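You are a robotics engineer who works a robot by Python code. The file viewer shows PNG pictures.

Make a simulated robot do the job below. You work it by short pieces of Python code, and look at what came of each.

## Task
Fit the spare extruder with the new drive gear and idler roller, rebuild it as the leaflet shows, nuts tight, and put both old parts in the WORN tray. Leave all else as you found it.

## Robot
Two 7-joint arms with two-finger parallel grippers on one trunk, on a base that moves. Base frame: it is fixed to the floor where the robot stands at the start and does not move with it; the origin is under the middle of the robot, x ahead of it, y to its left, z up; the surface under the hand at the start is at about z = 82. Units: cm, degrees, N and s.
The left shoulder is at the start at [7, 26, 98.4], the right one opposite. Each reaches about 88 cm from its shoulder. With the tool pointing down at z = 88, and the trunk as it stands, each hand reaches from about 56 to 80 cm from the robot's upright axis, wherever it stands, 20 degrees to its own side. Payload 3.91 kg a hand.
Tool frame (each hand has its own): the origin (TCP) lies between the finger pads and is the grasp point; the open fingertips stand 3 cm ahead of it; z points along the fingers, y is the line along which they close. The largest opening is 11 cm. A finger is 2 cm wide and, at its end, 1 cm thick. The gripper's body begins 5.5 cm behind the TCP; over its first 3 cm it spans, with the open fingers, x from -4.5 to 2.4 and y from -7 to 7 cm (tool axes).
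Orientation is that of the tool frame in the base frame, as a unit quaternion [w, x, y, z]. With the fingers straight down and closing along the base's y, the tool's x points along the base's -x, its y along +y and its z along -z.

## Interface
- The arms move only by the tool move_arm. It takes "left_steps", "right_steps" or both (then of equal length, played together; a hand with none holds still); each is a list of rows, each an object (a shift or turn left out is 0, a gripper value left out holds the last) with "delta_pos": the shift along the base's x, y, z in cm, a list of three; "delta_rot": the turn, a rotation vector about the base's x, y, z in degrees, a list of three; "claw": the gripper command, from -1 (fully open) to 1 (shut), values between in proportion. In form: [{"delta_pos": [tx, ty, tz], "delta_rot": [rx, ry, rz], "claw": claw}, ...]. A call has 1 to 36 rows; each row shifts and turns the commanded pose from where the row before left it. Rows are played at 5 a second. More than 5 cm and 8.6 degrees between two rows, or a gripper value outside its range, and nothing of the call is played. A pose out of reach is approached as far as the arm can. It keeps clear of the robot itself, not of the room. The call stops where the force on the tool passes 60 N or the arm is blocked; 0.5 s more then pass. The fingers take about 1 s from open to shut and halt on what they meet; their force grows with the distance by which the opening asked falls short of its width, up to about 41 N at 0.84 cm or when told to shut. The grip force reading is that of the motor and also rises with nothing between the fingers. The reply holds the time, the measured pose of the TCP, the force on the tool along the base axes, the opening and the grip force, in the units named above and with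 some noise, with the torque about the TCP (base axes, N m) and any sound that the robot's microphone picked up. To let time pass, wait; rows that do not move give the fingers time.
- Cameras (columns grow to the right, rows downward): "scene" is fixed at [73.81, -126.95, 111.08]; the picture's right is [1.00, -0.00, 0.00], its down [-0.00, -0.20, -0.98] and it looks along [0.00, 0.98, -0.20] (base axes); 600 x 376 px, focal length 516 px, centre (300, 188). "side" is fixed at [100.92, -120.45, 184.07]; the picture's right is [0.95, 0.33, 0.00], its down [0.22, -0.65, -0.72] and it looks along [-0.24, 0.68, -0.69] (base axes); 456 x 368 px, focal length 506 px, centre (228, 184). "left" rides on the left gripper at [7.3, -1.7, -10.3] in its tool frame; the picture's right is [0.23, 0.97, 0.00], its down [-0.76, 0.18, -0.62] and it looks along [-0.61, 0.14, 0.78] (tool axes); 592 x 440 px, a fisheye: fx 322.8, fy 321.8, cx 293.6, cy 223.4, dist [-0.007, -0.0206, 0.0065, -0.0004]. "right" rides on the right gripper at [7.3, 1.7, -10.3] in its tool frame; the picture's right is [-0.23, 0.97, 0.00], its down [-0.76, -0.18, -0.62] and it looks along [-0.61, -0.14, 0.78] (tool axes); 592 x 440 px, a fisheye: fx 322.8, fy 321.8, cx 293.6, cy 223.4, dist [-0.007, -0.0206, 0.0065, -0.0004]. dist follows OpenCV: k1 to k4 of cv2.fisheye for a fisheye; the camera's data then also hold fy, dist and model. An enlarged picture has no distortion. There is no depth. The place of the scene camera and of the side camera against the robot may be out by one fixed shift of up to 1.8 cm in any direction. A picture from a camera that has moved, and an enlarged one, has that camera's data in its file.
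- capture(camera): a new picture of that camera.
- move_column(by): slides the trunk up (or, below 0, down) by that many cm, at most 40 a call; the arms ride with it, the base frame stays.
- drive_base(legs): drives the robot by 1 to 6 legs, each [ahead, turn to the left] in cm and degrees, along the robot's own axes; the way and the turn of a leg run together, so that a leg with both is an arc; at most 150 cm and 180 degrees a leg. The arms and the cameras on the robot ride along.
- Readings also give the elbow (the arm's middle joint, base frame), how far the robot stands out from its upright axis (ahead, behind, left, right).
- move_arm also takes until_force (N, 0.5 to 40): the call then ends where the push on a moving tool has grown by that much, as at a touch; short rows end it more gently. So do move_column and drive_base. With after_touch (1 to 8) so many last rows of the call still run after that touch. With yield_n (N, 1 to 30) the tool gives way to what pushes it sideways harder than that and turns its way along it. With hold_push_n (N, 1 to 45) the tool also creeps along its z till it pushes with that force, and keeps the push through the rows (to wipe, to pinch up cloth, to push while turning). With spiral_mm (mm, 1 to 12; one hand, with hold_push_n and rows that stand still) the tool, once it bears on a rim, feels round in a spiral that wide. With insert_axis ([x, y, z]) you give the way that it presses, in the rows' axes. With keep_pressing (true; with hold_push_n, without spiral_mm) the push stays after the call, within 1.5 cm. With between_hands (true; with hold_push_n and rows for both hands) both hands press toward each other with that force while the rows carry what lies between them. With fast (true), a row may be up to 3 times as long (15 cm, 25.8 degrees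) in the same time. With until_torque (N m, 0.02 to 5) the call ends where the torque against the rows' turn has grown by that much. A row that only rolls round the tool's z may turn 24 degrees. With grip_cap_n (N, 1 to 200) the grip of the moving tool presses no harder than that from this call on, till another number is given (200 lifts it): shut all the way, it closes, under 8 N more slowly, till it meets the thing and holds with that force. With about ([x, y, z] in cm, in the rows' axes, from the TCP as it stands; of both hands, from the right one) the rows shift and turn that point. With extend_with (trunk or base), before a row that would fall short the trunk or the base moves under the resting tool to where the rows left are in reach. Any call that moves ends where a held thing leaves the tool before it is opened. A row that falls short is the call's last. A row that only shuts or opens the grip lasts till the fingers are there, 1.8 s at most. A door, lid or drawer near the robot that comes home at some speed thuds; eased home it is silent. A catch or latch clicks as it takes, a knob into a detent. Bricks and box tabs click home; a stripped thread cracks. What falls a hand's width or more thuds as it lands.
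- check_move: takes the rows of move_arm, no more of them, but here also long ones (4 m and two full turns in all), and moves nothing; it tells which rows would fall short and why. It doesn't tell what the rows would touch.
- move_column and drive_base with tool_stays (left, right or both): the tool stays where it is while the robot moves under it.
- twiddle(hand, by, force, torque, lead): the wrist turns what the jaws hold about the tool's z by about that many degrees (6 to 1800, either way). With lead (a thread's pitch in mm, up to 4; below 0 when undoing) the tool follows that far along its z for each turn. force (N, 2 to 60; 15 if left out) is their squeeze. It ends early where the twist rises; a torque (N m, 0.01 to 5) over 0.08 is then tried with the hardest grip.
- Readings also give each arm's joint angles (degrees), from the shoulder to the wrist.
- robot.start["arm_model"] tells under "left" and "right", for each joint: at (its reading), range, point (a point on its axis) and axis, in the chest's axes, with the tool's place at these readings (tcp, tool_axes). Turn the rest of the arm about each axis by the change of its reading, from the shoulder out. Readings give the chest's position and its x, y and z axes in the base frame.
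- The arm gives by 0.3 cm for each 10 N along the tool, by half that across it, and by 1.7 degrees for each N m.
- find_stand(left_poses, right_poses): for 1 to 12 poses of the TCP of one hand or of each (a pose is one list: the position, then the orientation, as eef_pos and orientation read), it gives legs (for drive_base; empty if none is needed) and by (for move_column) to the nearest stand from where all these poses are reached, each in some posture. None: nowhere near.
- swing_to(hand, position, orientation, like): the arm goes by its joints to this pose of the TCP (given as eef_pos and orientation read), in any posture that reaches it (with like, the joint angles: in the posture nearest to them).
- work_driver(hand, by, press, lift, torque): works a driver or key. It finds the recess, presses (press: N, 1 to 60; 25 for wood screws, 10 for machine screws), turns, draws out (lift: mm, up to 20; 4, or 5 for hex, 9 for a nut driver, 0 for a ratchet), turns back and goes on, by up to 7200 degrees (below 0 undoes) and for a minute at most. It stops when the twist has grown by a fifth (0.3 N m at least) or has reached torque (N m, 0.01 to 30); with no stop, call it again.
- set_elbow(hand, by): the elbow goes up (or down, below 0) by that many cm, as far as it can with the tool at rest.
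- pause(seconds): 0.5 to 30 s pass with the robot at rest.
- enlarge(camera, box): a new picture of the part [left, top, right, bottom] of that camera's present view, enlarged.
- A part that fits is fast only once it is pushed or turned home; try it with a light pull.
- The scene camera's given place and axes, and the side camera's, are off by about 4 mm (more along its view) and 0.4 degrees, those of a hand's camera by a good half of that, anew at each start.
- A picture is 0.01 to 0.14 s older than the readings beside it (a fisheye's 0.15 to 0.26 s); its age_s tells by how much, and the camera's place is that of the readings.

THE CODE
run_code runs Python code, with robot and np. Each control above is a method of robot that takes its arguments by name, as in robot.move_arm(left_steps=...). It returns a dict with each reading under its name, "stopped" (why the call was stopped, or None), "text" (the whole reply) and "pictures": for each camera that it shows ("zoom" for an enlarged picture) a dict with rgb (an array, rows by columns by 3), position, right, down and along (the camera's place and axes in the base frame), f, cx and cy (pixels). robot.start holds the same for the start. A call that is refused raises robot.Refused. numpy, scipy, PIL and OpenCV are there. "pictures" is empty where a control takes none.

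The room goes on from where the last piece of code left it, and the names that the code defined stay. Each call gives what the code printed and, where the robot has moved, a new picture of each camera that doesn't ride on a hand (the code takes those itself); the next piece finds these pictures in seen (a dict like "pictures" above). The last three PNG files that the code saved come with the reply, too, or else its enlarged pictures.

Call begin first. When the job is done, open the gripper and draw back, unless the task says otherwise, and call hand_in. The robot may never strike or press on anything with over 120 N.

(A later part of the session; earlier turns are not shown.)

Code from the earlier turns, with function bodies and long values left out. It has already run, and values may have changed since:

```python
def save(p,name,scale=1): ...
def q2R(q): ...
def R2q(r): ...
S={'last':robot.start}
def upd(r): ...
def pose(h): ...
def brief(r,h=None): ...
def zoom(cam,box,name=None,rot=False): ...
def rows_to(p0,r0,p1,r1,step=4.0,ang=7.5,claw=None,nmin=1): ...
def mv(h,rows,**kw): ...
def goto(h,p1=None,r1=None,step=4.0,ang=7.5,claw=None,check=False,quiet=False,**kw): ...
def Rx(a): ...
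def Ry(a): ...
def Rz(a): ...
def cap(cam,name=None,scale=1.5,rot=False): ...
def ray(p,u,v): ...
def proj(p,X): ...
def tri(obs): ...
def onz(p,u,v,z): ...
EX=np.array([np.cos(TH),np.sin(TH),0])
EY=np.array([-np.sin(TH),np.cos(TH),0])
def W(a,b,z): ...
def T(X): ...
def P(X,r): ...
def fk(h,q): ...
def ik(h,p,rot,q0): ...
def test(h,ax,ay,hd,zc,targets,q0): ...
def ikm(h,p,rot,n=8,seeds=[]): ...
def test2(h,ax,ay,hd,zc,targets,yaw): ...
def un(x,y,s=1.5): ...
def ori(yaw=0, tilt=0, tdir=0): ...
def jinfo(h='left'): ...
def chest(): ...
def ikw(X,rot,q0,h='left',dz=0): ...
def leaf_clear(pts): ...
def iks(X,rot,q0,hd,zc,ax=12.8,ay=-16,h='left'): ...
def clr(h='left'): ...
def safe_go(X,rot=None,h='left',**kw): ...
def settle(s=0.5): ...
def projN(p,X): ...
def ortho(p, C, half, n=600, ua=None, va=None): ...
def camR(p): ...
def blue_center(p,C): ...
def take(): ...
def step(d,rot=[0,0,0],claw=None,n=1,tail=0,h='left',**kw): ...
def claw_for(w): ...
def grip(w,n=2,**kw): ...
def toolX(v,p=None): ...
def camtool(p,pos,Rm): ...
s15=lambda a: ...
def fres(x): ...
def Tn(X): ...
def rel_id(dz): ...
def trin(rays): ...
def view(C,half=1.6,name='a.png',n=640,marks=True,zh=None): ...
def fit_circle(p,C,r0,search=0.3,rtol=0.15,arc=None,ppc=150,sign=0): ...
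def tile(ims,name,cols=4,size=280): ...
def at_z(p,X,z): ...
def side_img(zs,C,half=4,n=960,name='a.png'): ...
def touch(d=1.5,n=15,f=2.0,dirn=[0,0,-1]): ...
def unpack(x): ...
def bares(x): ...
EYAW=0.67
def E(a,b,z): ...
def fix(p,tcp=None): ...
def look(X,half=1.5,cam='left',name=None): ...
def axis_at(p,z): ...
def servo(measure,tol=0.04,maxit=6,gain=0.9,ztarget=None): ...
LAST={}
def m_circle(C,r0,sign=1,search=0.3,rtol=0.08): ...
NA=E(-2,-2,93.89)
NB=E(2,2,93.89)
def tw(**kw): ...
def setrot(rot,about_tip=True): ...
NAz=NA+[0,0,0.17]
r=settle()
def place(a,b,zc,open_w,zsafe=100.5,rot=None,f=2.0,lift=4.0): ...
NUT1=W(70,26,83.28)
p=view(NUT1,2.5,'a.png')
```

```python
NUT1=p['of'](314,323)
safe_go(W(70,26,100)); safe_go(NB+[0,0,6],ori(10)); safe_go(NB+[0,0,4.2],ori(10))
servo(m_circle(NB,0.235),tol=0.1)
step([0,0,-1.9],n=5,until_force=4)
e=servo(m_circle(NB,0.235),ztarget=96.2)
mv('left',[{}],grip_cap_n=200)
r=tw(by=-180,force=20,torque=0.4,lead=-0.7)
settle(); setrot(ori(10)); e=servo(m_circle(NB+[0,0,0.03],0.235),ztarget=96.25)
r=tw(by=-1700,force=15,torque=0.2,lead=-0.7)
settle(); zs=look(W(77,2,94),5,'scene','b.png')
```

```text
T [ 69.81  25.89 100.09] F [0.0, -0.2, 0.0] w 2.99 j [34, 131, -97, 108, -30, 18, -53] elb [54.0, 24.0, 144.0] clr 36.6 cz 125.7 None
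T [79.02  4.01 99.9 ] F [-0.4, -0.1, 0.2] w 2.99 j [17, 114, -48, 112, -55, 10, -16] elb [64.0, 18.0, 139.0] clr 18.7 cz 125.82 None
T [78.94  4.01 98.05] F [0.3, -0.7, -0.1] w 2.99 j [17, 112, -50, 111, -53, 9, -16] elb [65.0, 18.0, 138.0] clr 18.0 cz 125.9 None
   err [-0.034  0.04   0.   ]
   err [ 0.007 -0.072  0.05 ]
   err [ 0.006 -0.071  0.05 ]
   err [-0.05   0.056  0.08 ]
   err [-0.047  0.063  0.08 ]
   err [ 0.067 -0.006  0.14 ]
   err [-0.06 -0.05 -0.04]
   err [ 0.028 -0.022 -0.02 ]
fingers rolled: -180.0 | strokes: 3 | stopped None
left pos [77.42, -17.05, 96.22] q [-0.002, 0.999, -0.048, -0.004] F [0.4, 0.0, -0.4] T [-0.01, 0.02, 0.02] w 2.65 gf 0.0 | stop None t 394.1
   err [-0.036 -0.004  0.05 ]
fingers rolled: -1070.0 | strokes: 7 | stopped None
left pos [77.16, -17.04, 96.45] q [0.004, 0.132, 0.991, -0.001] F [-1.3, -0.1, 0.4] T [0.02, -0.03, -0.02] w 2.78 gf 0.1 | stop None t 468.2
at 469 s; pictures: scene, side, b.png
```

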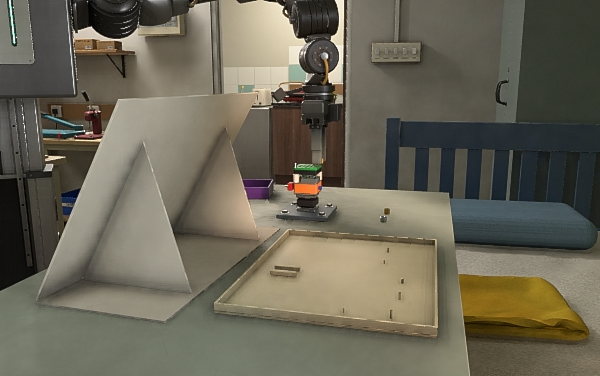

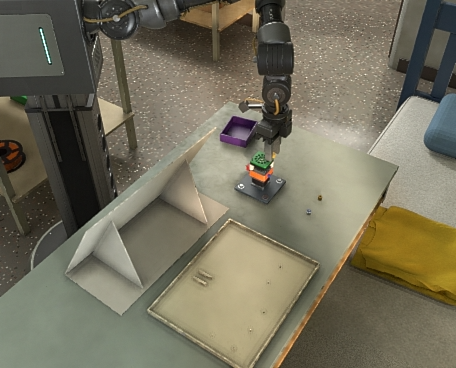

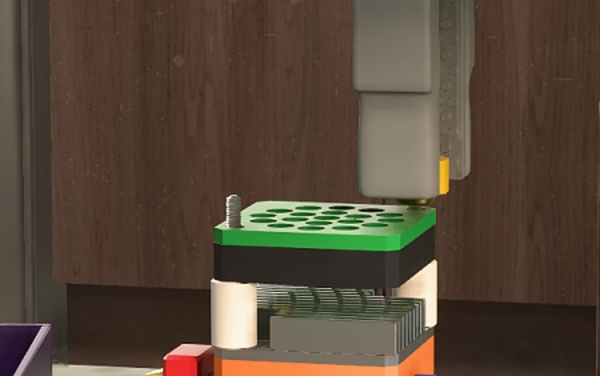

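```python
grip(3.0); settle(); setrot(ori(95)); settle(); setrot(ori(10))
e=servo(m_circle(NB+[0,0,0.25],0.235),ztarget=96.45)
r=tw(by=-900,force=15,torque=0.2,lead=-0.7)
settle(); zs=look(W(77,2,94),5,'scene','b.png')
```

```text
err [-0.066  0.02   0.1  ]
   err [ 0.074 -0.045 -0.08 ]
   err [ 0.008  0.062 -0.08 ]
   err [-0.009 -0.056 -0.02 ]
   err [-0.029 -0.061 -0.03 ]
   err [ 0.027  0.068 -0.02 ]
   err [ 0.053 -0.035 -0.03 ]
fingers rolled: -350.0 | strokes: 3 | stopped: it has come off its thread and is still held | stopped it has come off its thread and is still held
left pos [77.19, -16.93, 96.94] q [0.002, 0.132, 0.991, 0.002] F [0.2, -0.5, 0.0] T [0.03, 0.01, -0.02] w 1.7 gf 12.3 | stop it has come off its thread and is still held t 503.0
at 504 s; pictures: scene, side, b.png
```

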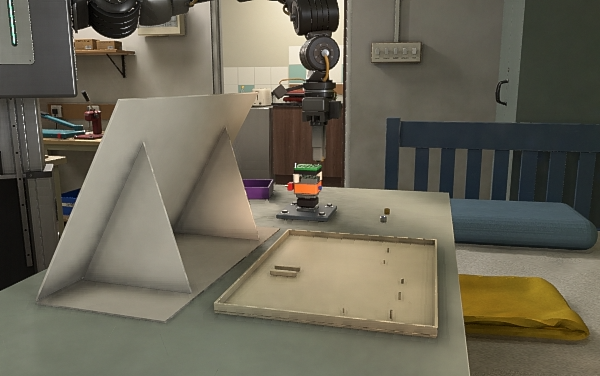

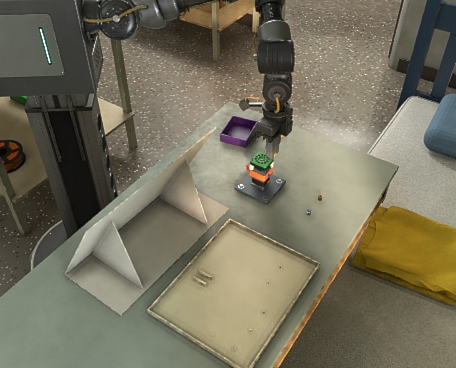

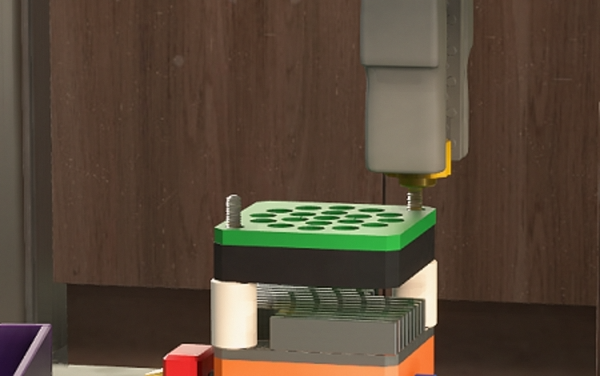

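```python
mv('left',[{'claw':1.0}],grip_cap_n=18)
r=step([0,0,3.5],n=7); r=settle(); brief(r,'left')
setrot(ori(90)); settle(); setrot(ori(0)); settle()
tp=place(75,26,85.4,3.0)
NUT2=W(75,26,83.28); p=view(NUT2,2.5,'a.png'); NUT2,rr,im=fit_circle(p,NUT2,0.235,0.4,sign=1); print(Tn(NUT2),rr)
safe_go(W(75,26,100)); grip(6.6); safe_go(E(0,0,99),ori(EYAW)); settle()
p=view(E(0,0,92.72),3.6,'b.png',n=864)
```

```text
left pos [77.07, -16.95, 100.49] q [0.002, 0.132, 0.991, 0.002] F [0.4, 0.4, 0.0] T [-0.01, -0.01, -0.02] w 1.72 gf 18.0 | stop None t 506.3
T [ 74.87  25.93 100.5 ] F [-0.6, 0.2, -0.6] w 1.72 j [26, 127, -91, 99, -27, 24, -51] elb [57.0, 21.0, 144.0] clr 36.7 cz 125.7 None
T [75.09 25.95 86.38] F [0.0, -0.4, 0.4] w 1.72 j [32, 109, -108, 90, -16, 16, -48] elb [63.0, 22.0, 133.0] clr 33.7 cz 125.67 None
STOP: stopped in row 9 (left hand): the force on the tool changed by as much as was asked; the commanded pose now lies on the row's line, as far along as the tool got
left pos [79.31, 5.13, 85.61] q [0.0, 0.991, -0.133, 0.002] F [-0.3, 0.3, 0.8] T [-0.02, -0.02, 0.01] w 1.72 gf 18.2 | stop None t 519.4
[75.09  25.968 83.28 ] 0.23309349593495934
T [ 75.    26.13 100.08] F [0.0, -0.2, -0.2] w 3.0 j [24, 126, -92, 99, -25, 25, -50] elb [58.0, 21.0, 144.0] clr 36.8 cz 125.86 None
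T [76.95  1.86 98.76] F [0.0, -0.5, -1.0] w 6.61 j [10, 115, -45, 118, -49, 8, -19] elb [65.0, 16.0, 140.0] clr 15.8 cz 125.67 None
at 527 s; pictures: scene, side, a.png, b.png
```

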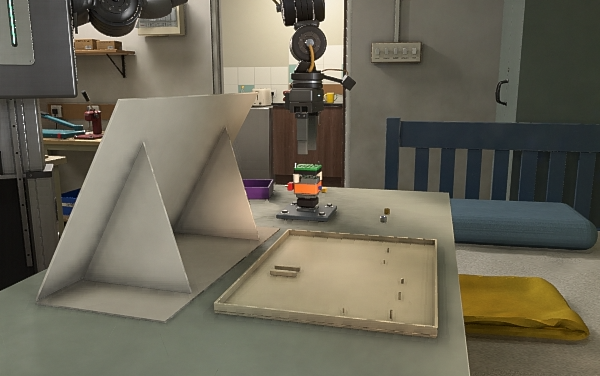

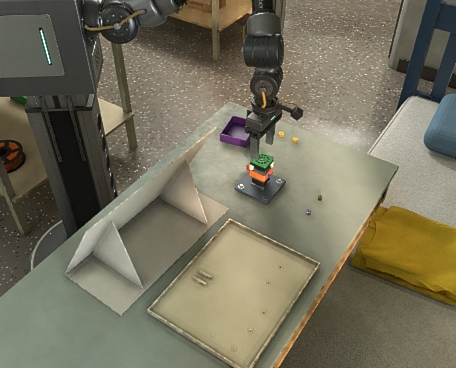

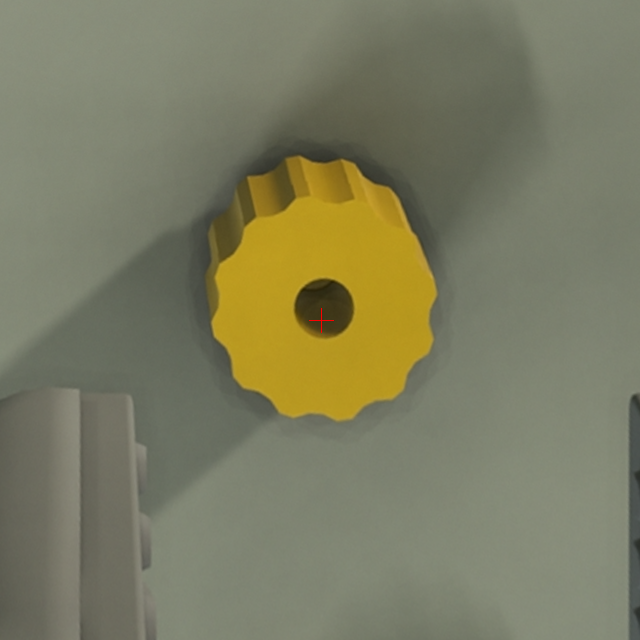

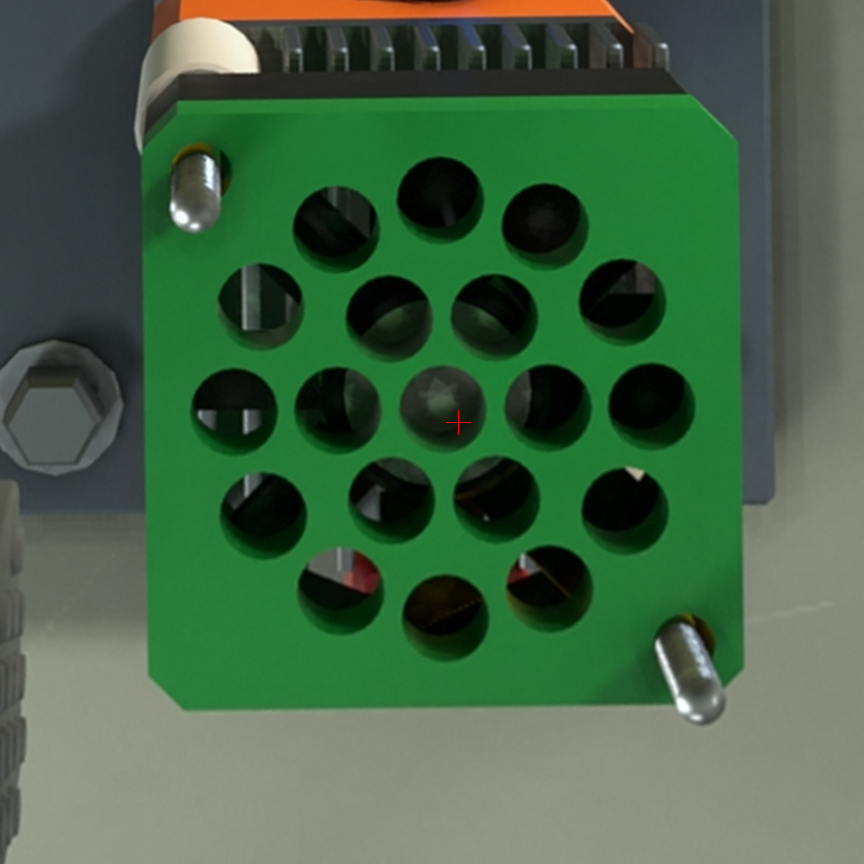

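```python
def sim_fit(M,Xs):
    m=np.array([complex(*a) for a in M]); x=np.array([complex(X@EX,X@EY) for X in Xs])
    k=np.sum((x-x.mean())*np.conj(m-m.mean()))/np.sum(abs(m-m.mean())**2); c=x.mean()-k*m.mean()
    return c,abs(k),np.degrees(np.angle(k)),np.abs(x-c-k*m)
def plate(p,C,yaw,M,r0,search=0.3,sign=1,rtol=0.08):
    Xs=[];ims=[];rs=[]
    for a,b in M:
        cc=complex(a,b)*np.exp(1j*np.radians(yaw))
        X,rr,im=fit_circle(p,C+W(cc.real,cc.imag,0),r0,search,rtol=rtol,sign=sign); Xs.append(X); ims.append(im); rs.append(rr)
    c,k,ang,res=sim_fit(M,Xs); X=W(c.real,c.imag,C[2]); o=p['position']
    LAST.update(ims=ims,p=p,k=k,res=res,rs=rs,Xs=Xs,X0=X)
    return o+(X-o)/k,ang,res.max()
GM=[(1.744,0),(0,1.744),(-1.744,0),(0,-1.744),(0,0)]
def servo3(measure,tol=0.05,ztol=0.04,maxit=8,gain=0.8):
    for it in range(maxit+1):
        settle(); e=np.array(measure(),float); print('   err',Tn(e),LAST.get('note',''))
        if (np.hypot(e[0],e[1])<tol and abs(e[2])<ztol) or it==maxit: return e
        step(e*gain)
def m_guard(C,tipbelow):
    def m():
        p=look(C,3.2); X,ang,res=plate(p,C,EYAW,GM,0.36); t,rot=p['tcp']
        LAST['note']='X %s yaw %.2f res %.3f'%(Tn(X),ang,res); LAST['X']=X; LAST['ang']=ang
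        return X-[0,0,tipbelow]-(t+rot.apply([0,0,3]))
    return m
C=E(0,0,92.72)
e=servo3(m_guard(C,-1.5),tol=0.1,ztol=0.2)
step([0,0,-1.8],n=5,until_force=4)
e=servo3(m_guard(C,0.29),tol=0.08,ztol=0.035)
zs=look(W(77,0,93),3.5,'scene','a.png'); brief(S['last'],'left')
```

```text
err [ 0.098  0.096 -1.587] X [77.084  1.935 92.672] yaw 0.75 res 0.001
   err [ 0.019 -0.092 -0.328] X [77.011  2.11  92.755] yaw 0.60 res 0.002
   err [ 0.022  0.003 -0.062] X [76.877  1.897 92.729] yaw 0.67 res 0.003
   err [-0.145  0.021 -0.143] X [76.924  1.908 92.809] yaw 0.60 res 0.002
   err [ 0.01  -0.034 -0.018] X [76.917  2.068 92.689] yaw 0.62 res 0.002
left pos [74.75, -18.25, 95.39] q [0.003, 0.992, -0.129, -0.002] F [-0.1, -0.4, 0.5] T [-0.01, 0.0, -0.01] w 6.61 gf 0.0 | stop None t 532.9
at 533 s; pictures: scene, side, a.png
```

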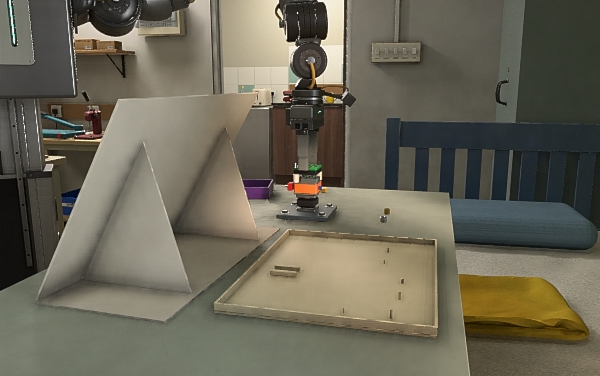

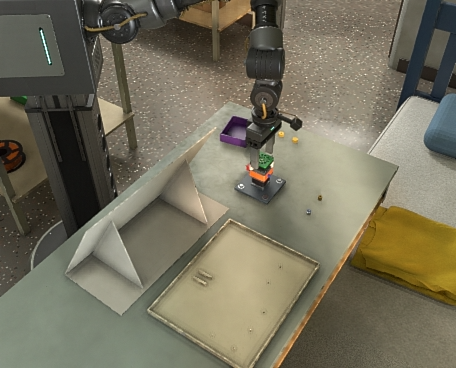

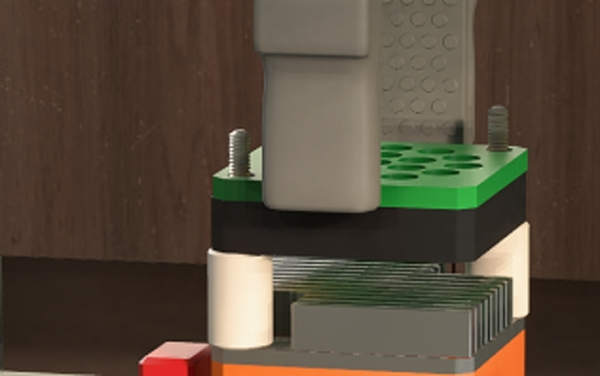

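```python
r=mv('left',[{'claw':1.0},{},{}],grip_cap_n=15); r=settle(); brief(r,'left')
r=step([0,0,0.5],n=3,until_force=6); r=settle(); brief(r,'left')
zs=look(W(77,0,93),3.5,'scene','a.png')
```

```text
left pos [74.7, -18.43, 95.49] q [0.003, 0.992, -0.128, -0.001] F [0.1, -0.7, -0.5] T [0.0, -0.02, -0.02] w 4.93 gf 12.1 | stop None t 535.6
left pos [74.61, -18.43, 96.01] q [0.003, 0.992, -0.128, -0.001] F [0.2, 0.5, 0.6] T [0.02, -0.05, 0.04] w 4.93 gf 12.2 | stop None t 537.1
at 537 s; pictures: scene, side, a.png
```

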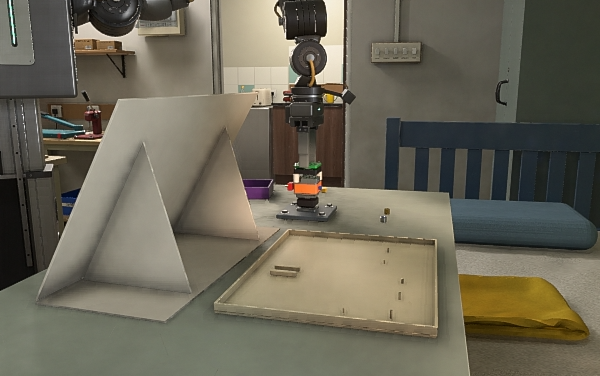

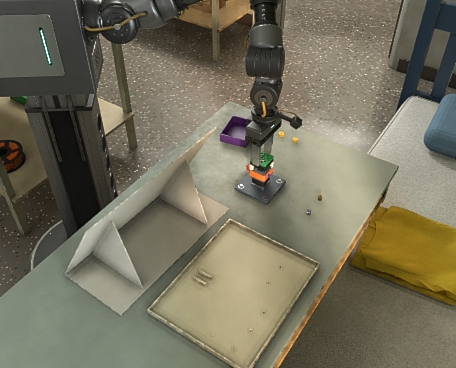

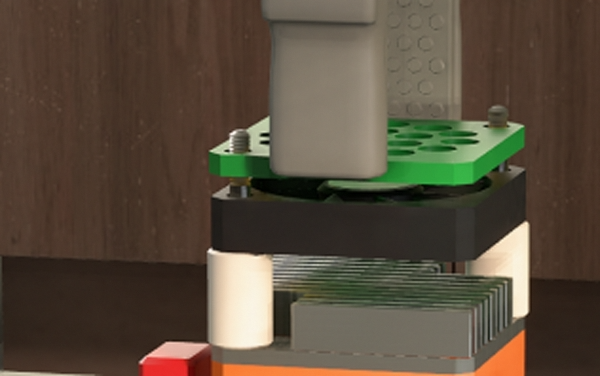

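```python
r=step([0,0,2.5],n=10,until_force=6); r=settle(); brief(r,'left')
t,rot=pose('left'); Cg=t+rot.apply([0,0,2.75])
p=view(Cg,3.4,'a.png',n=816); X,ang,res=plate(p,Cg,EYAW,GM,0.36); t,rot=p['tcp']; print('in tool',rot.inv().apply(X-t),ang,res)
tp=place(69,16,85.2,6.4,rot=ori(EYAW))
GUARD=W(69,16,82.48); p=view(GUARD,3.4,'b.png'); X,ang,res=plate(p,GUARD,EYAW,GM,0.36); print(Tn(X),ang,res); GUARD=X
```

```text
left pos [74.86, -18.51, 98.55] q [0.004, 0.992, -0.129, -0.002] F [-0.5, 0.0, 0.4] T [0.01, 0.05, -0.03] w 4.93 gf 12.1 | stop None t 540.0
in tool [0.024 0.002 2.743] 0.29022723453598687 0.015420050285437364
T [ 76.81   1.86 100.63] F [-1.4, 0.1, -0.1] w 4.93 j [11, 118, -45, 118, -49, 10, -19] elb [64.0, 16.0, 141.0] clr 17.0 cz 125.66 None
T [ 69.15  16.02 100.41] F [-0.3, -0.4, 0.0] w 4.93 j [27, 131, -83, 123, -32, 9, -38] elb [56.0, 21.0, 146.0] clr 27.6 cz 125.7 None
T [69.13 15.99 86.17] F [0.2, 0.1, 0.1] w 4.93 j [29, 111, -99, 113, -21, -3, -39] elb [63.0, 21.0, 135.0] clr 25.5 cz 125.6 None
STOP: stopped in row 8 (left hand): the force on the tool changed by as much as was asked; the commanded pose now lies on the row's line, as far along as the tool got
left pos [70.74, -2.59, 85.07] q [-0.002, 0.992, -0.123, -0.001] F [0.3, 0.0, 0.1] T [0.0, 0.01, 0.0] w 4.93 gf 11.8 | stop None t 546.4
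[68.861 16.125 82.382] 1.2038006836470747 0.0017013834302956271
at 549 s; pictures: scene, side, a.png, b.png
```

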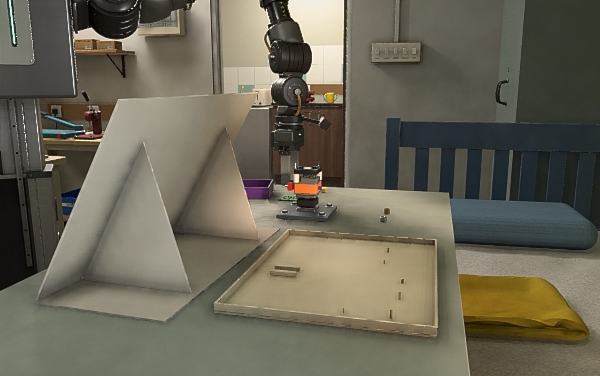

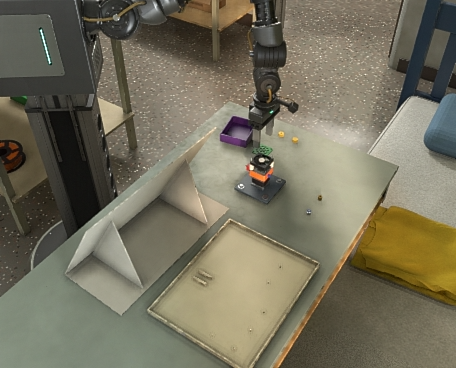

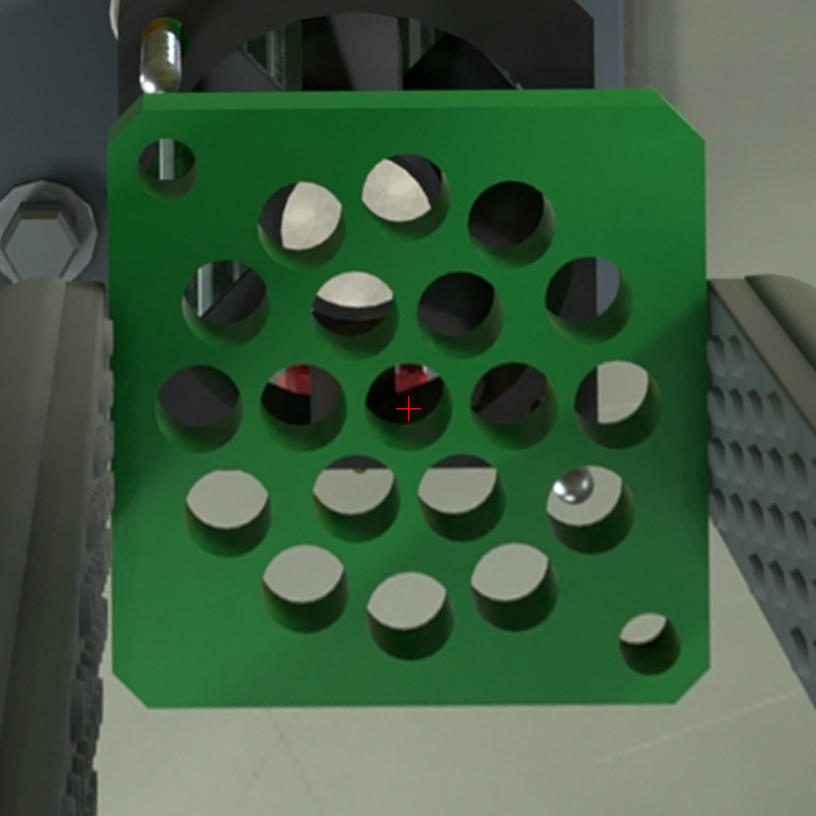

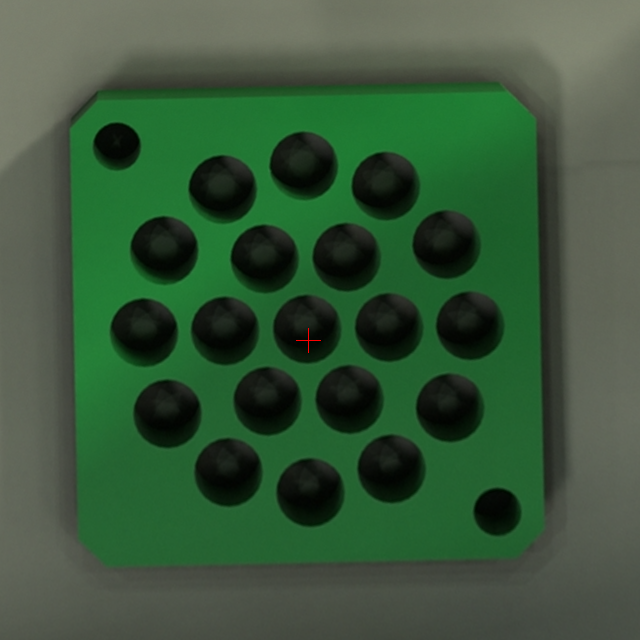

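```python
safe_go(W(69,16,100)); grip(6.6); safe_go(E(0,0,98.5),ori(EYAW)); settle()
p=view(E(0,0,92.32),3.6,'a.png',n=864); FAN_REF=p['o']
zs=look(W(77,0,92.5),3.5,'scene','b.png')
```

```text
T [69.14 16.14 99.88] F [0.1, -0.3, 0.5] w 6.43 j [25, 130, -84, 122, -30, 9, -37] elb [56.0, 20.0, 146.0] clr 27.6 cz 125.61 None
T [76.83  1.81 98.12] F [1.2, 0.2, -0.2] w 6.63 j [11, 114, -46, 118, -51, 7, -19] elb [65.0, 17.0, 139.0] clr 15.5 cz 125.67 None
at 553 s; pictures: scene, side, a.png, b.png
```

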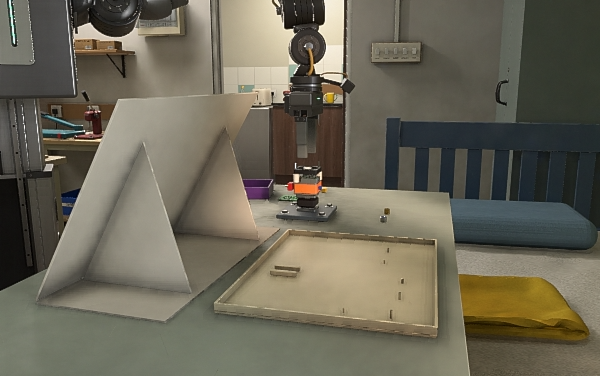

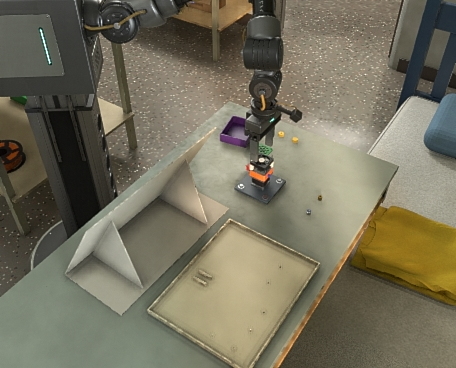

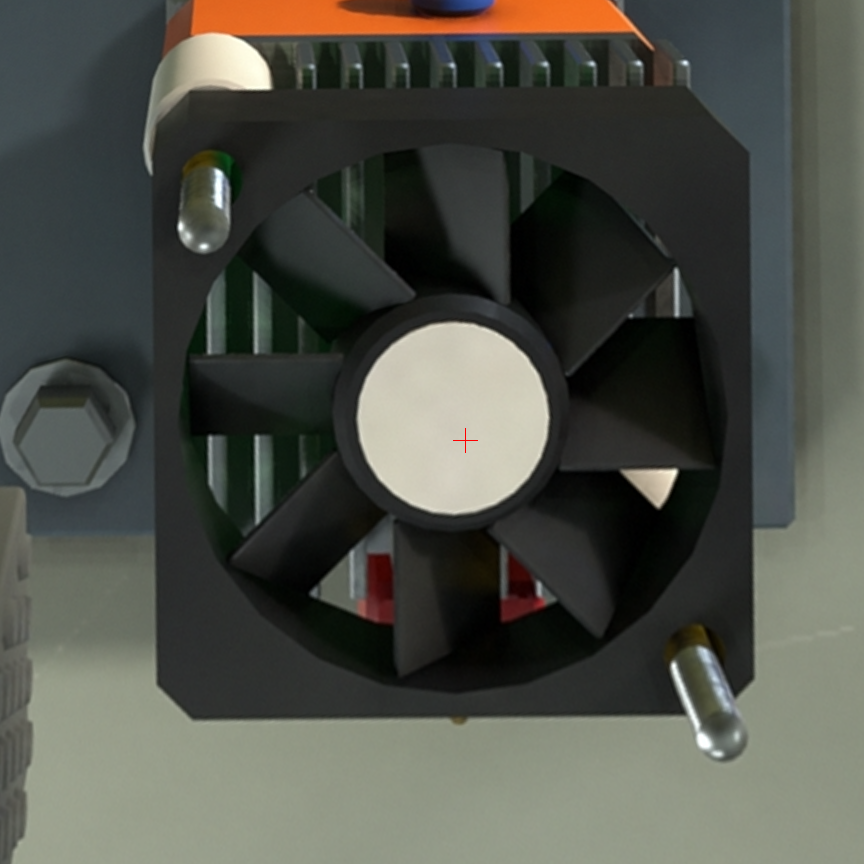

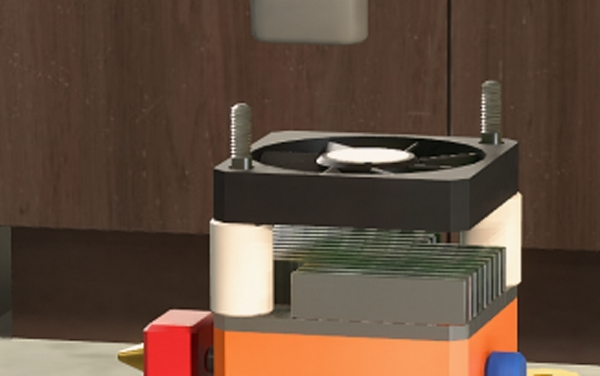

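```python
def servo_rot(rot,tol=0.2,maxit=3):
    for i in range(maxit):
        settle(); t,r0=pose('left'); rv=np.degrees((rot*r0.inv()).as_rotvec())
        if np.abs(rv).max()<tol: break
        step([0,0,0],rv)
    return rv
FC=E(0,0,92.32)
mfan=lambda C: m_circle(C,0.8,sign=-1,search=0.4,rtol=0.05)
servo(mfan(FC),tol=0.1)
step([0,0,94.6-pose('left')[0][2]],n=8,until_force=4)
print(servo_rot(ori(EYAW)))
servo(mfan(FC),tol=0.07,ztarget=94.6); print(LAST['r'])
r=mv('left',[{'claw':1.0},{},{}],grip_cap_n=15); r=settle(); brief(r,'left'); zf=r['left_eef_pos'][2]
r=step([0,0,4.0],n=14,until_force=6); r=settle(); brief(r,'left')
t,rot=pose('left'); Cg=t+rot.apply([0,0,zf-92.32]); p=view(Cg,3.4,'a.png',n=816)
zs=look(W(77,0,93),4.5,'scene','b.png')
```

```text
err [0.159 0.09  0.   ]
   err [ 0.028 -0.023  0.   ]
[ 0.    -0.     0.188]
   err [0.086 0.049 0.08 ]
   err [-0.167 -0.011 -0.21 ]
   err [ 0.102 -0.049 -0.05 ]
   err [-0.026  0.046  0.05 ]
0.8
left pos [74.72, -18.38, 94.57] q [0.002, 0.992, -0.128, 0.0] F [-0.6, -0.6, -0.2] T [-0.01, 0.02, -0.02] w 4.92 gf 12.4 | stop None t 563.5
left pos [74.62, -18.52, 98.53] q [0.002, 0.992, -0.128, 0.0] F [0.4, 0.0, -0.1] T [-0.01, -0.01, -0.05] w 4.92 gf 11.8 | stop None t 567.2
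at 567 s; pictures: scene, side, a.png, b.png
```

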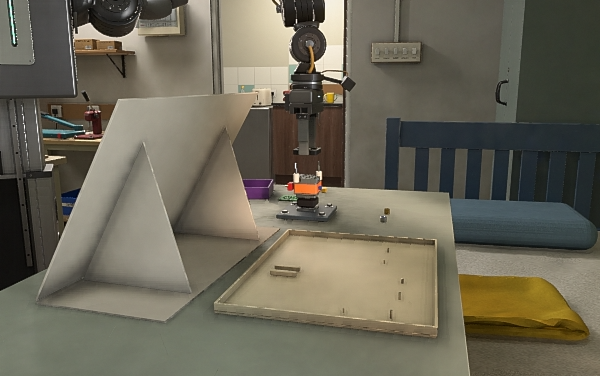

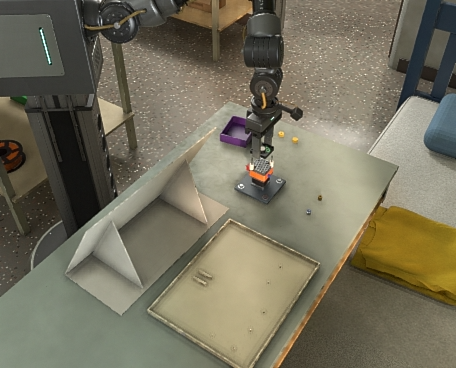

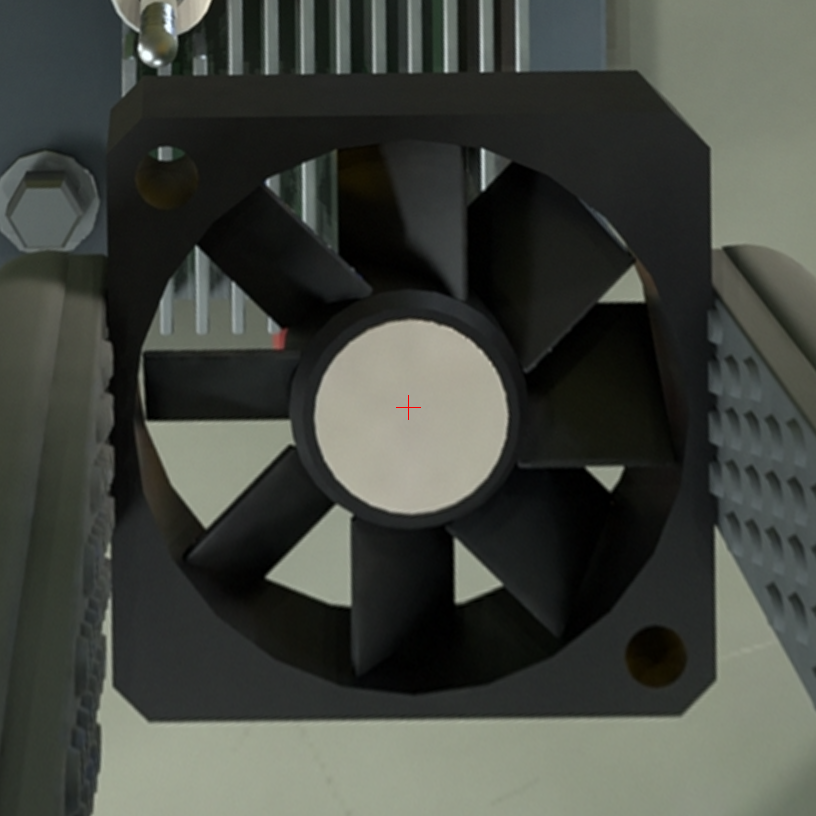

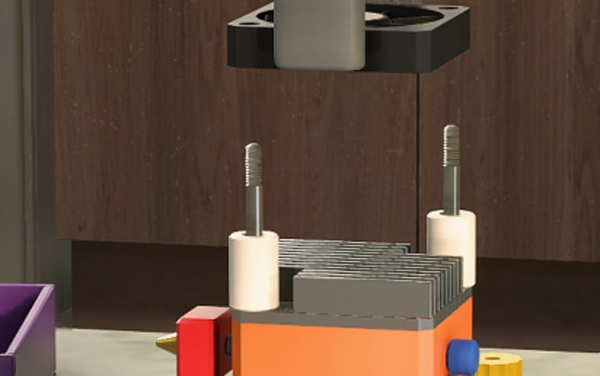

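```python
tp=place(76,16,85.3,6.4,rot=ori(EYAW))
FAN=W(76,16,83.0); p=view(FAN,3.4,'a.png'); X,rr,im=fit_circle(p,FAN,0.8,0.4,rtol=0.05,sign=-1); print(Tn(X),rr); FAN=X
safe_go(W(76,16,100)); safe_go(E(0,0,99),ori(EYAW)); settle()
p=view(E(0,0,91.32),3.6,'b.png',n=864); SINK_REF=p['o']
```

```text
T [ 76.86   2.09 100.54] F [0.0, 1.3, -0.5] w 4.92 j [13, 117, -45, 118, -51, 10, -19] elb [64.0, 17.0, 141.0] clr 17.0 cz 125.77 None
T [ 75.87  15.71 100.66] F [0.3, 0.5, 0.7] w 4.92 j [23, 126, -75, 111, -37, 16, -38] elb [59.0, 20.0, 144.0] clr 27.9 cz 125.77 None
T [76.14 16.17 86.29] F [0.1, 0.1, 0.1] w 4.92 j [23, 107, -87, 100, -26, 6, -40] elb [65.0, 20.0, 134.0] clr 25.8 cz 125.77 None
STOP: stopped in row 9 (left hand): the force on the tool changed by as much as was asked; the commanded pose now lies on the row's line, as far along as the tool got
left pos [77.75, -4.59, 85.07] q [0.002, 0.992, -0.128, 0.001] F [-1.0, -0.7, 1.1] T [-0.01, -0.02, 0.0] w 4.92 gf 12.2 | stop None t 573.7
[76.226 16.08  83.   ] 0.8
T [ 75.77  16.08 100.02] F [-0.1, -0.4, 0.3] w 6.43 j [22, 125, -76, 110, -34, 16, -39] elb [59.0, 20.0, 144.0] clr 28.0 cz 125.76 None
T [76.87  2.13 99.  ] F [-0.4, -0.4, -0.7] w 6.43 j [12, 115, -46, 117, -51, 8, -20] elb [65.0, 17.0, 139.0] clr 16.2 cz 125.78 None
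at 580 s; pictures: scene, side, a.png, b.png
```

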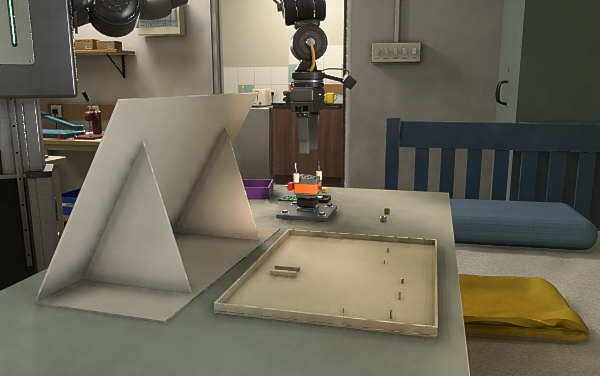

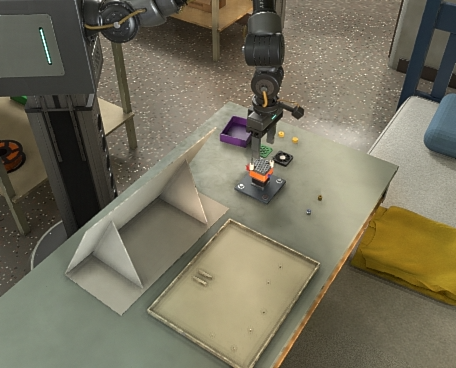

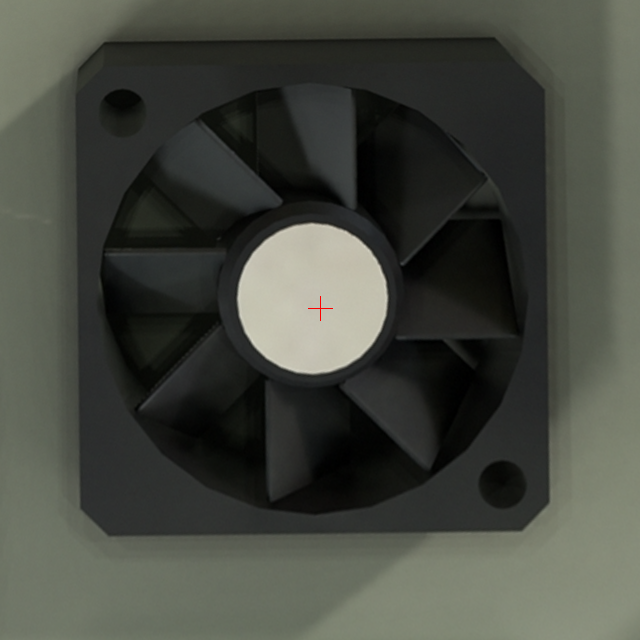

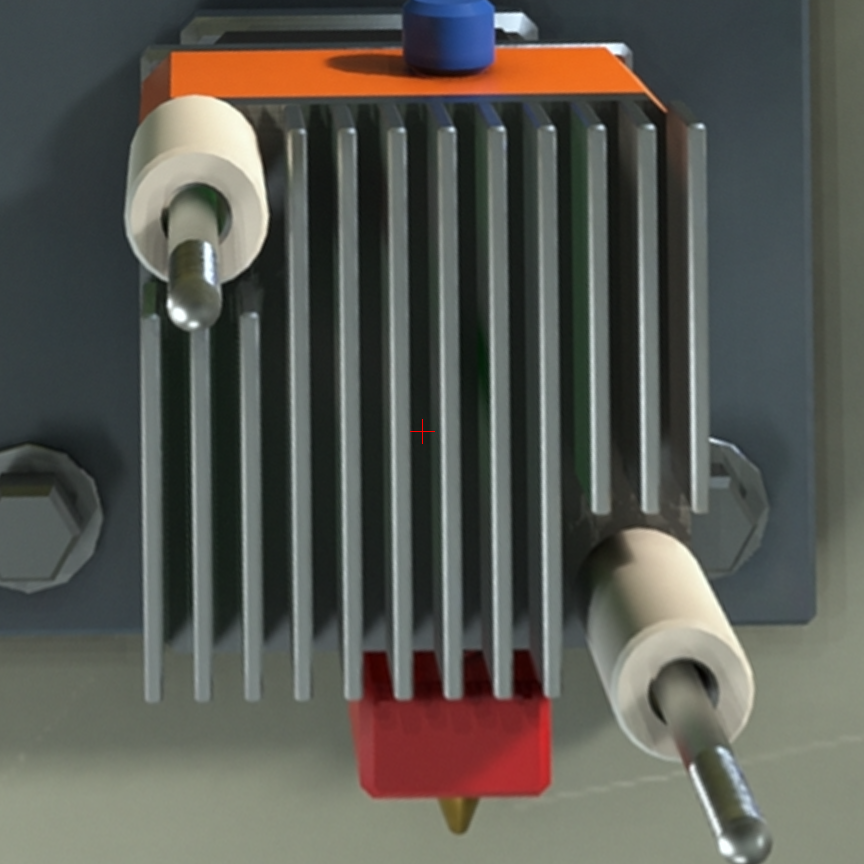

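```python
def m_sp(C): return m_circle(C,0.28,sign=1,search=0.3,rtol=0.1)
SA=E(-2,-2,91.32); SB=E(2,2,91.32)
grip(2.4)
safe_go(SA+[0,0,5.8],ori(0))
servo(m_sp(SA),tol=0.1); i1=LAST['im']
step([0,0,93.62-pose('left')[0][2]],n=9,until_force=4)
print(servo_rot(ori(0)))
servo(m_sp(SA),tol=0.07,ztarget=93.62); print(LAST['r']); tile([i1,LAST['im']],'a.png',2,400)
brief(S['last'],'left')
```

```text
T [74.95  0.06 97.21] F [0.4, -0.1, 0.1] w 2.42 j [11, 111, -43, 121, -53, 3, -16] elb [66.0, 17.0, 138.0] clr 12.9 cz 125.78 None
   err [-0.112 -0.122  0.   ]
   err [-0.025 -0.004  0.   ]
[-0.114  0.015  0.101]
   err [-0.035  0.075  0.08 ]
   err [-0.041  0.071  0.08 ]
   err [ 0.073  0.015 -0.02 ]
   err [ 0.073  0.013 -0.01 ]
   err [-0.034 -0.014  0.04 ]
0.295409691629956
left pos [72.2, -19.89, 93.58] q [-0.001, 0.991, -0.134, 0.0] F [0.1, -0.3, 0.9] T [-0.02, 0.01, 0.0] w 2.42 gf 0.2 | stop None t 592.4
at 592 s; pictures: scene, side, a.png
```

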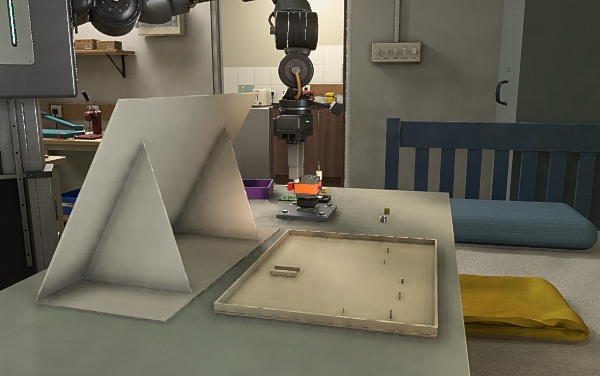

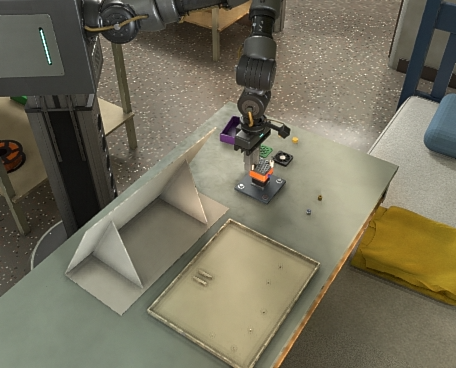

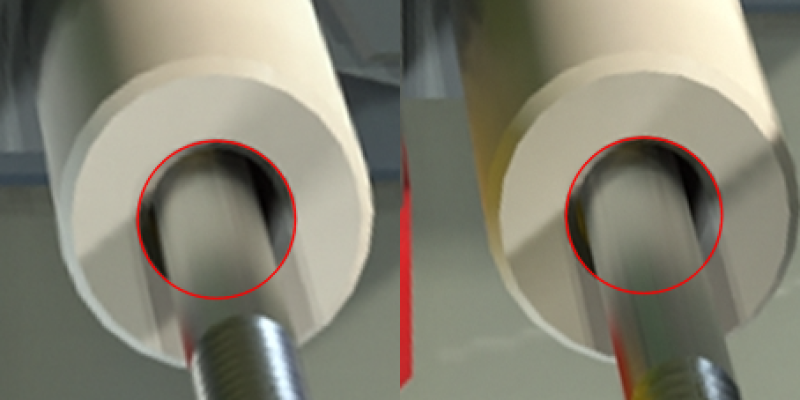

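```python
zl=zoom('side',[190,90,290,190],'c.png')
r=mv('left',[{'claw':1.0},{},{}],grip_cap_n=12); r=settle(); brief(r,'left'); zf=r['left_eef_pos'][2]
r=step([0,0,5.2],n=18,until_force=6); r=settle(); brief(r,'left')
t,rot=pose('left'); Cg=t+rot.apply([0,0,zf-91.32]); p=view(Cg,1.8,'a.png')
tp=place(80,26,82.0+zf-89.52,2.6)
SP1=W(80,26,83.8); p=view(SP1,2.0,'b.png'); SP1,rr,im=fit_circle(p,SP1,0.29,0.4,sign=1); print(Tn(SP1),rr)
```

```text
left pos [72.25, -19.63, 93.5] q [-0.001, 0.991, -0.134, -0.001] F [-0.3, -0.1, 0.0] T [-0.03, 0.04, -0.01] w 1.12 gf 9.3 | stop None t 594.7
left pos [72.39, -19.78, 98.75] q [-0.001, 0.991, -0.134, -0.001] F [1.1, 0.0, -0.7] T [0.0, -0.04, -0.02] w 1.12 gf 9.8 | stop None t 599.2
T [ 74.98   0.12 100.6 ] F [-0.2, -0.6, -0.4] w 1.12 j [12, 116, -41, 123, -54, 7, -15] elb [64.0, 17.0, 140.0] clr 15.0 cz 125.77 None
T [ 79.85  25.82 100.47] F [-0.4, 0.2, -0.6] w 1.12 j [24, 122, -85, 89, -33, 30, -53] elb [60.0, 20.0, 141.0] clr 35.9 cz 125.78 None
T [80.28 26.23 86.79] F [0.2, -0.4, -0.6] w 1.12 j [29, 105, -100, 80, -21, 23, -50] elb [65.0, 21.0, 132.0] clr 32.6 cz 125.73 None
STOP: stopped in row 9 (left hand): the force on the tool changed by as much as was asked; the commanded pose now lies on the row's line, as far along as the tool got
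left pos [84.37, 3.93, 85.9] q [-0.001, 0.991, -0.134, 0.0] F [-0.5, -0.4, 0.2] T [0.0, -0.02, 0.04] w 1.12 gf 9.7 | stop None t 606.1
[80.204 26.026 83.8  ] 0.23983207547169808
at 609 s; pictures: scene, side, c.png, a.png, b.png
```

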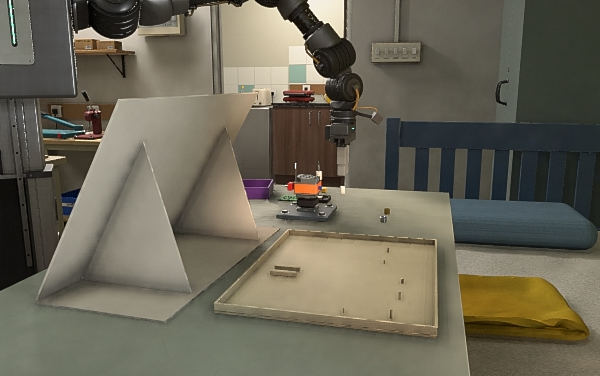

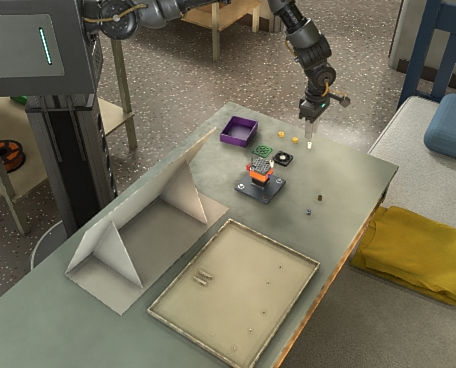

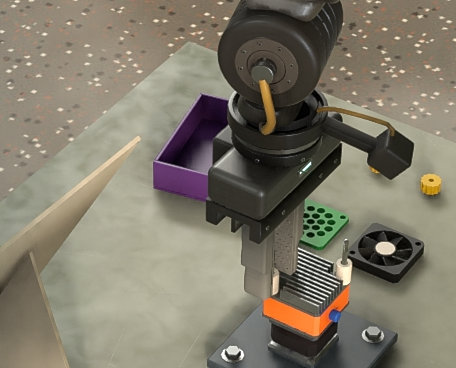

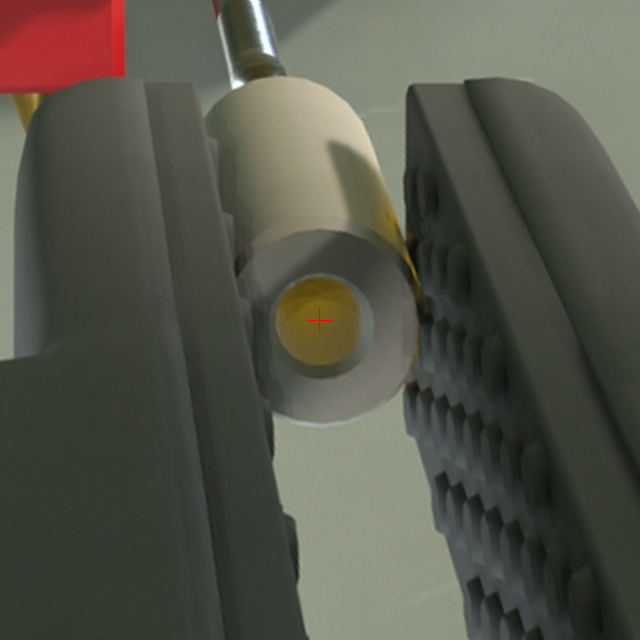

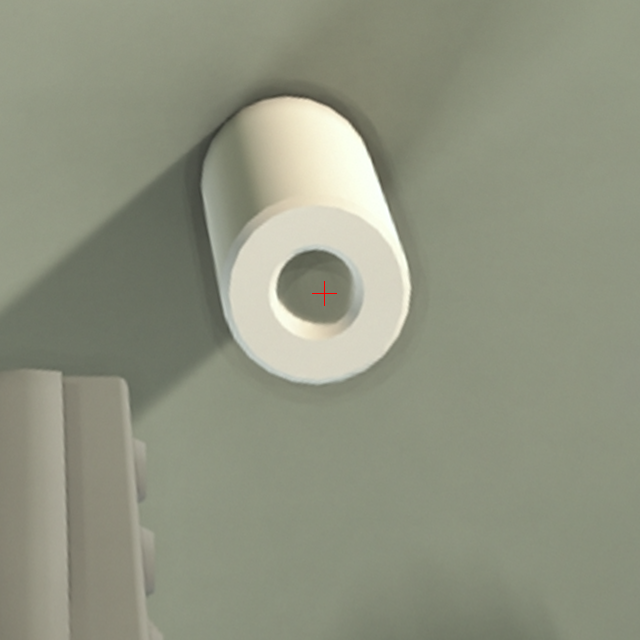

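```python
safe_go(W(80,26,100)); safe_go(SB+[0,0,8],ori(0)); grip(2.4); safe_go(SB+[0,0,5.8],ori(0))
servo(m_sp(SB),tol=0.1); i1=LAST['im']
step([0,0,93.62-pose('left')[0][2]],n=9,until_force=4)
print(servo_rot(ori(0)))
e=servo(m_sp(SB),tol=0.07,ztarget=93.62); print(LAST['r']); tile([i1,LAST['im']],'a.png',2,400)
assert np.hypot(e[0],e[1])<0.13
r=mv('left',[{'claw':1.0},{},{}],grip_cap_n=12); r=settle(); brief(r,'left'); zf=r['left_eef_pos'][2]
assert 1.0<r['left_width']<1.25
r=step([0,0,5.2],n=18,until_force=6); st=r['stopped']; r=settle(); brief(r,'left'); assert not st
tp=place(84.5,26,82.0+zf-89.52,2.6)
SP2=W(84.5,26,83.8); p=view(SP2,2.0,'b.png'); SP2,rr,im=fit_circle(p,SP2,0.27,0.4,sign=1); print(Tn(SP2),rr)
safe_go(W(84.5,26,100)); grip(6.6); safe_go(E(0,0,99),ori(EYAW)); settle()
p=view(E(0,0,90.42),3.6,'c.png',n=864)
```

```text
T [80.07 25.99 99.92] F [-0.3, -0.2, 0.8] w 2.6 j [22, 121, -86, 88, -30, 30, -52] elb [61.0, 20.0, 141.0] clr 35.8 cz 125.66 None
T [78.73  4.27 99.29] F [0.4, 0.3, -0.2] w 2.6 j [14, 116, -49, 113, -50, 11, -25] elb [64.0, 17.0, 140.0] clr 18.5 cz 125.7 None
T [78.68  4.04 97.33] F [0.4, 0.2, -0.3] w 2.56 j [12, 113, -49, 112, -50, 9, -25] elb [65.0, 17.0, 138.0] clr 17.3 cz 125.77 None
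   err [-0.006 -0.013  0.   ]
[-0.129 -0.098  0.101]
   err [-0.048  0.053 -0.06 ]
   err [0.125 0.005 0.05 ]
   err [ 0.004 -0.032  0.02 ]
0.295409691629956
left pos [77.15, -16.93, 93.61] q [-0.001, 0.991, -0.134, -0.001] F [-0.1, 0.9, 0.1] T [0.0, 0.02, 0.0] w 1.1 gf 13.1 | stop None t 622.4
left pos [77.27, -17.01, 98.89] q [-0.001, 0.991, -0.134, -0.001] F [0.1, 0.1, 0.3] T [0.02, 0.03, 0.01] w 1.1 gf 12.9 | stop None t 626.9
T [ 79.     3.95 100.51] F [-0.3, 0.3, -0.2] w 1.1 j [13, 116, -47, 113, -51, 12, -25] elb [64.0, 17.0, 141.0] clr 19.0 cz 125.77 None
T [ 84.37  26.03 100.52] F [0.7, -0.5, -0.1] w 1.1 j [18, 117, -78, 78, -36, 36, -55] elb [63.0, 19.0, 140.0] clr 34.8 cz 125.77 None
T [84.62 25.94 87.25] F [0.4, -0.5, -0.9] w 1.1 j [22, 101, -90, 69, -25, 30, -50] elb [66.0, 19.0, 130.0] clr 31.0 cz 125.77 None
STOP: stopped in row 9 (left hand): the force on the tool changed by as much as was asked; the commanded pose now lies on the row's line, as far along as the tool got
left pos [88.52, 2.58, 85.98] q [0.0, 0.992, -0.129, 0.002] F [-0.6, 0.9, 0.3] T [0.01, -0.01, 0.01] w 1.1 gf 13.2 | stop None t 633.7
[84.612 26.016 83.8  ] 0.2361705426356589
T [84.56 25.99 99.87] F [-0.5, -0.9, 0.9] w 2.61 j [17, 116, -79, 78, -33, 35, -53] elb [63.0, 19.0, 139.0] clr 34.6 cz 125.77 None
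T [77.01  2.15 99.01] F [-0.8, -0.6, 0.5] w 6.59 j [13, 115, -46, 118, -52, 8, -20] elb [65.0, 17.0, 140.0] clr 16.3 cz 125.7 None
at 642 s; pictures: scene, side, a.png, b.png, c.png
```

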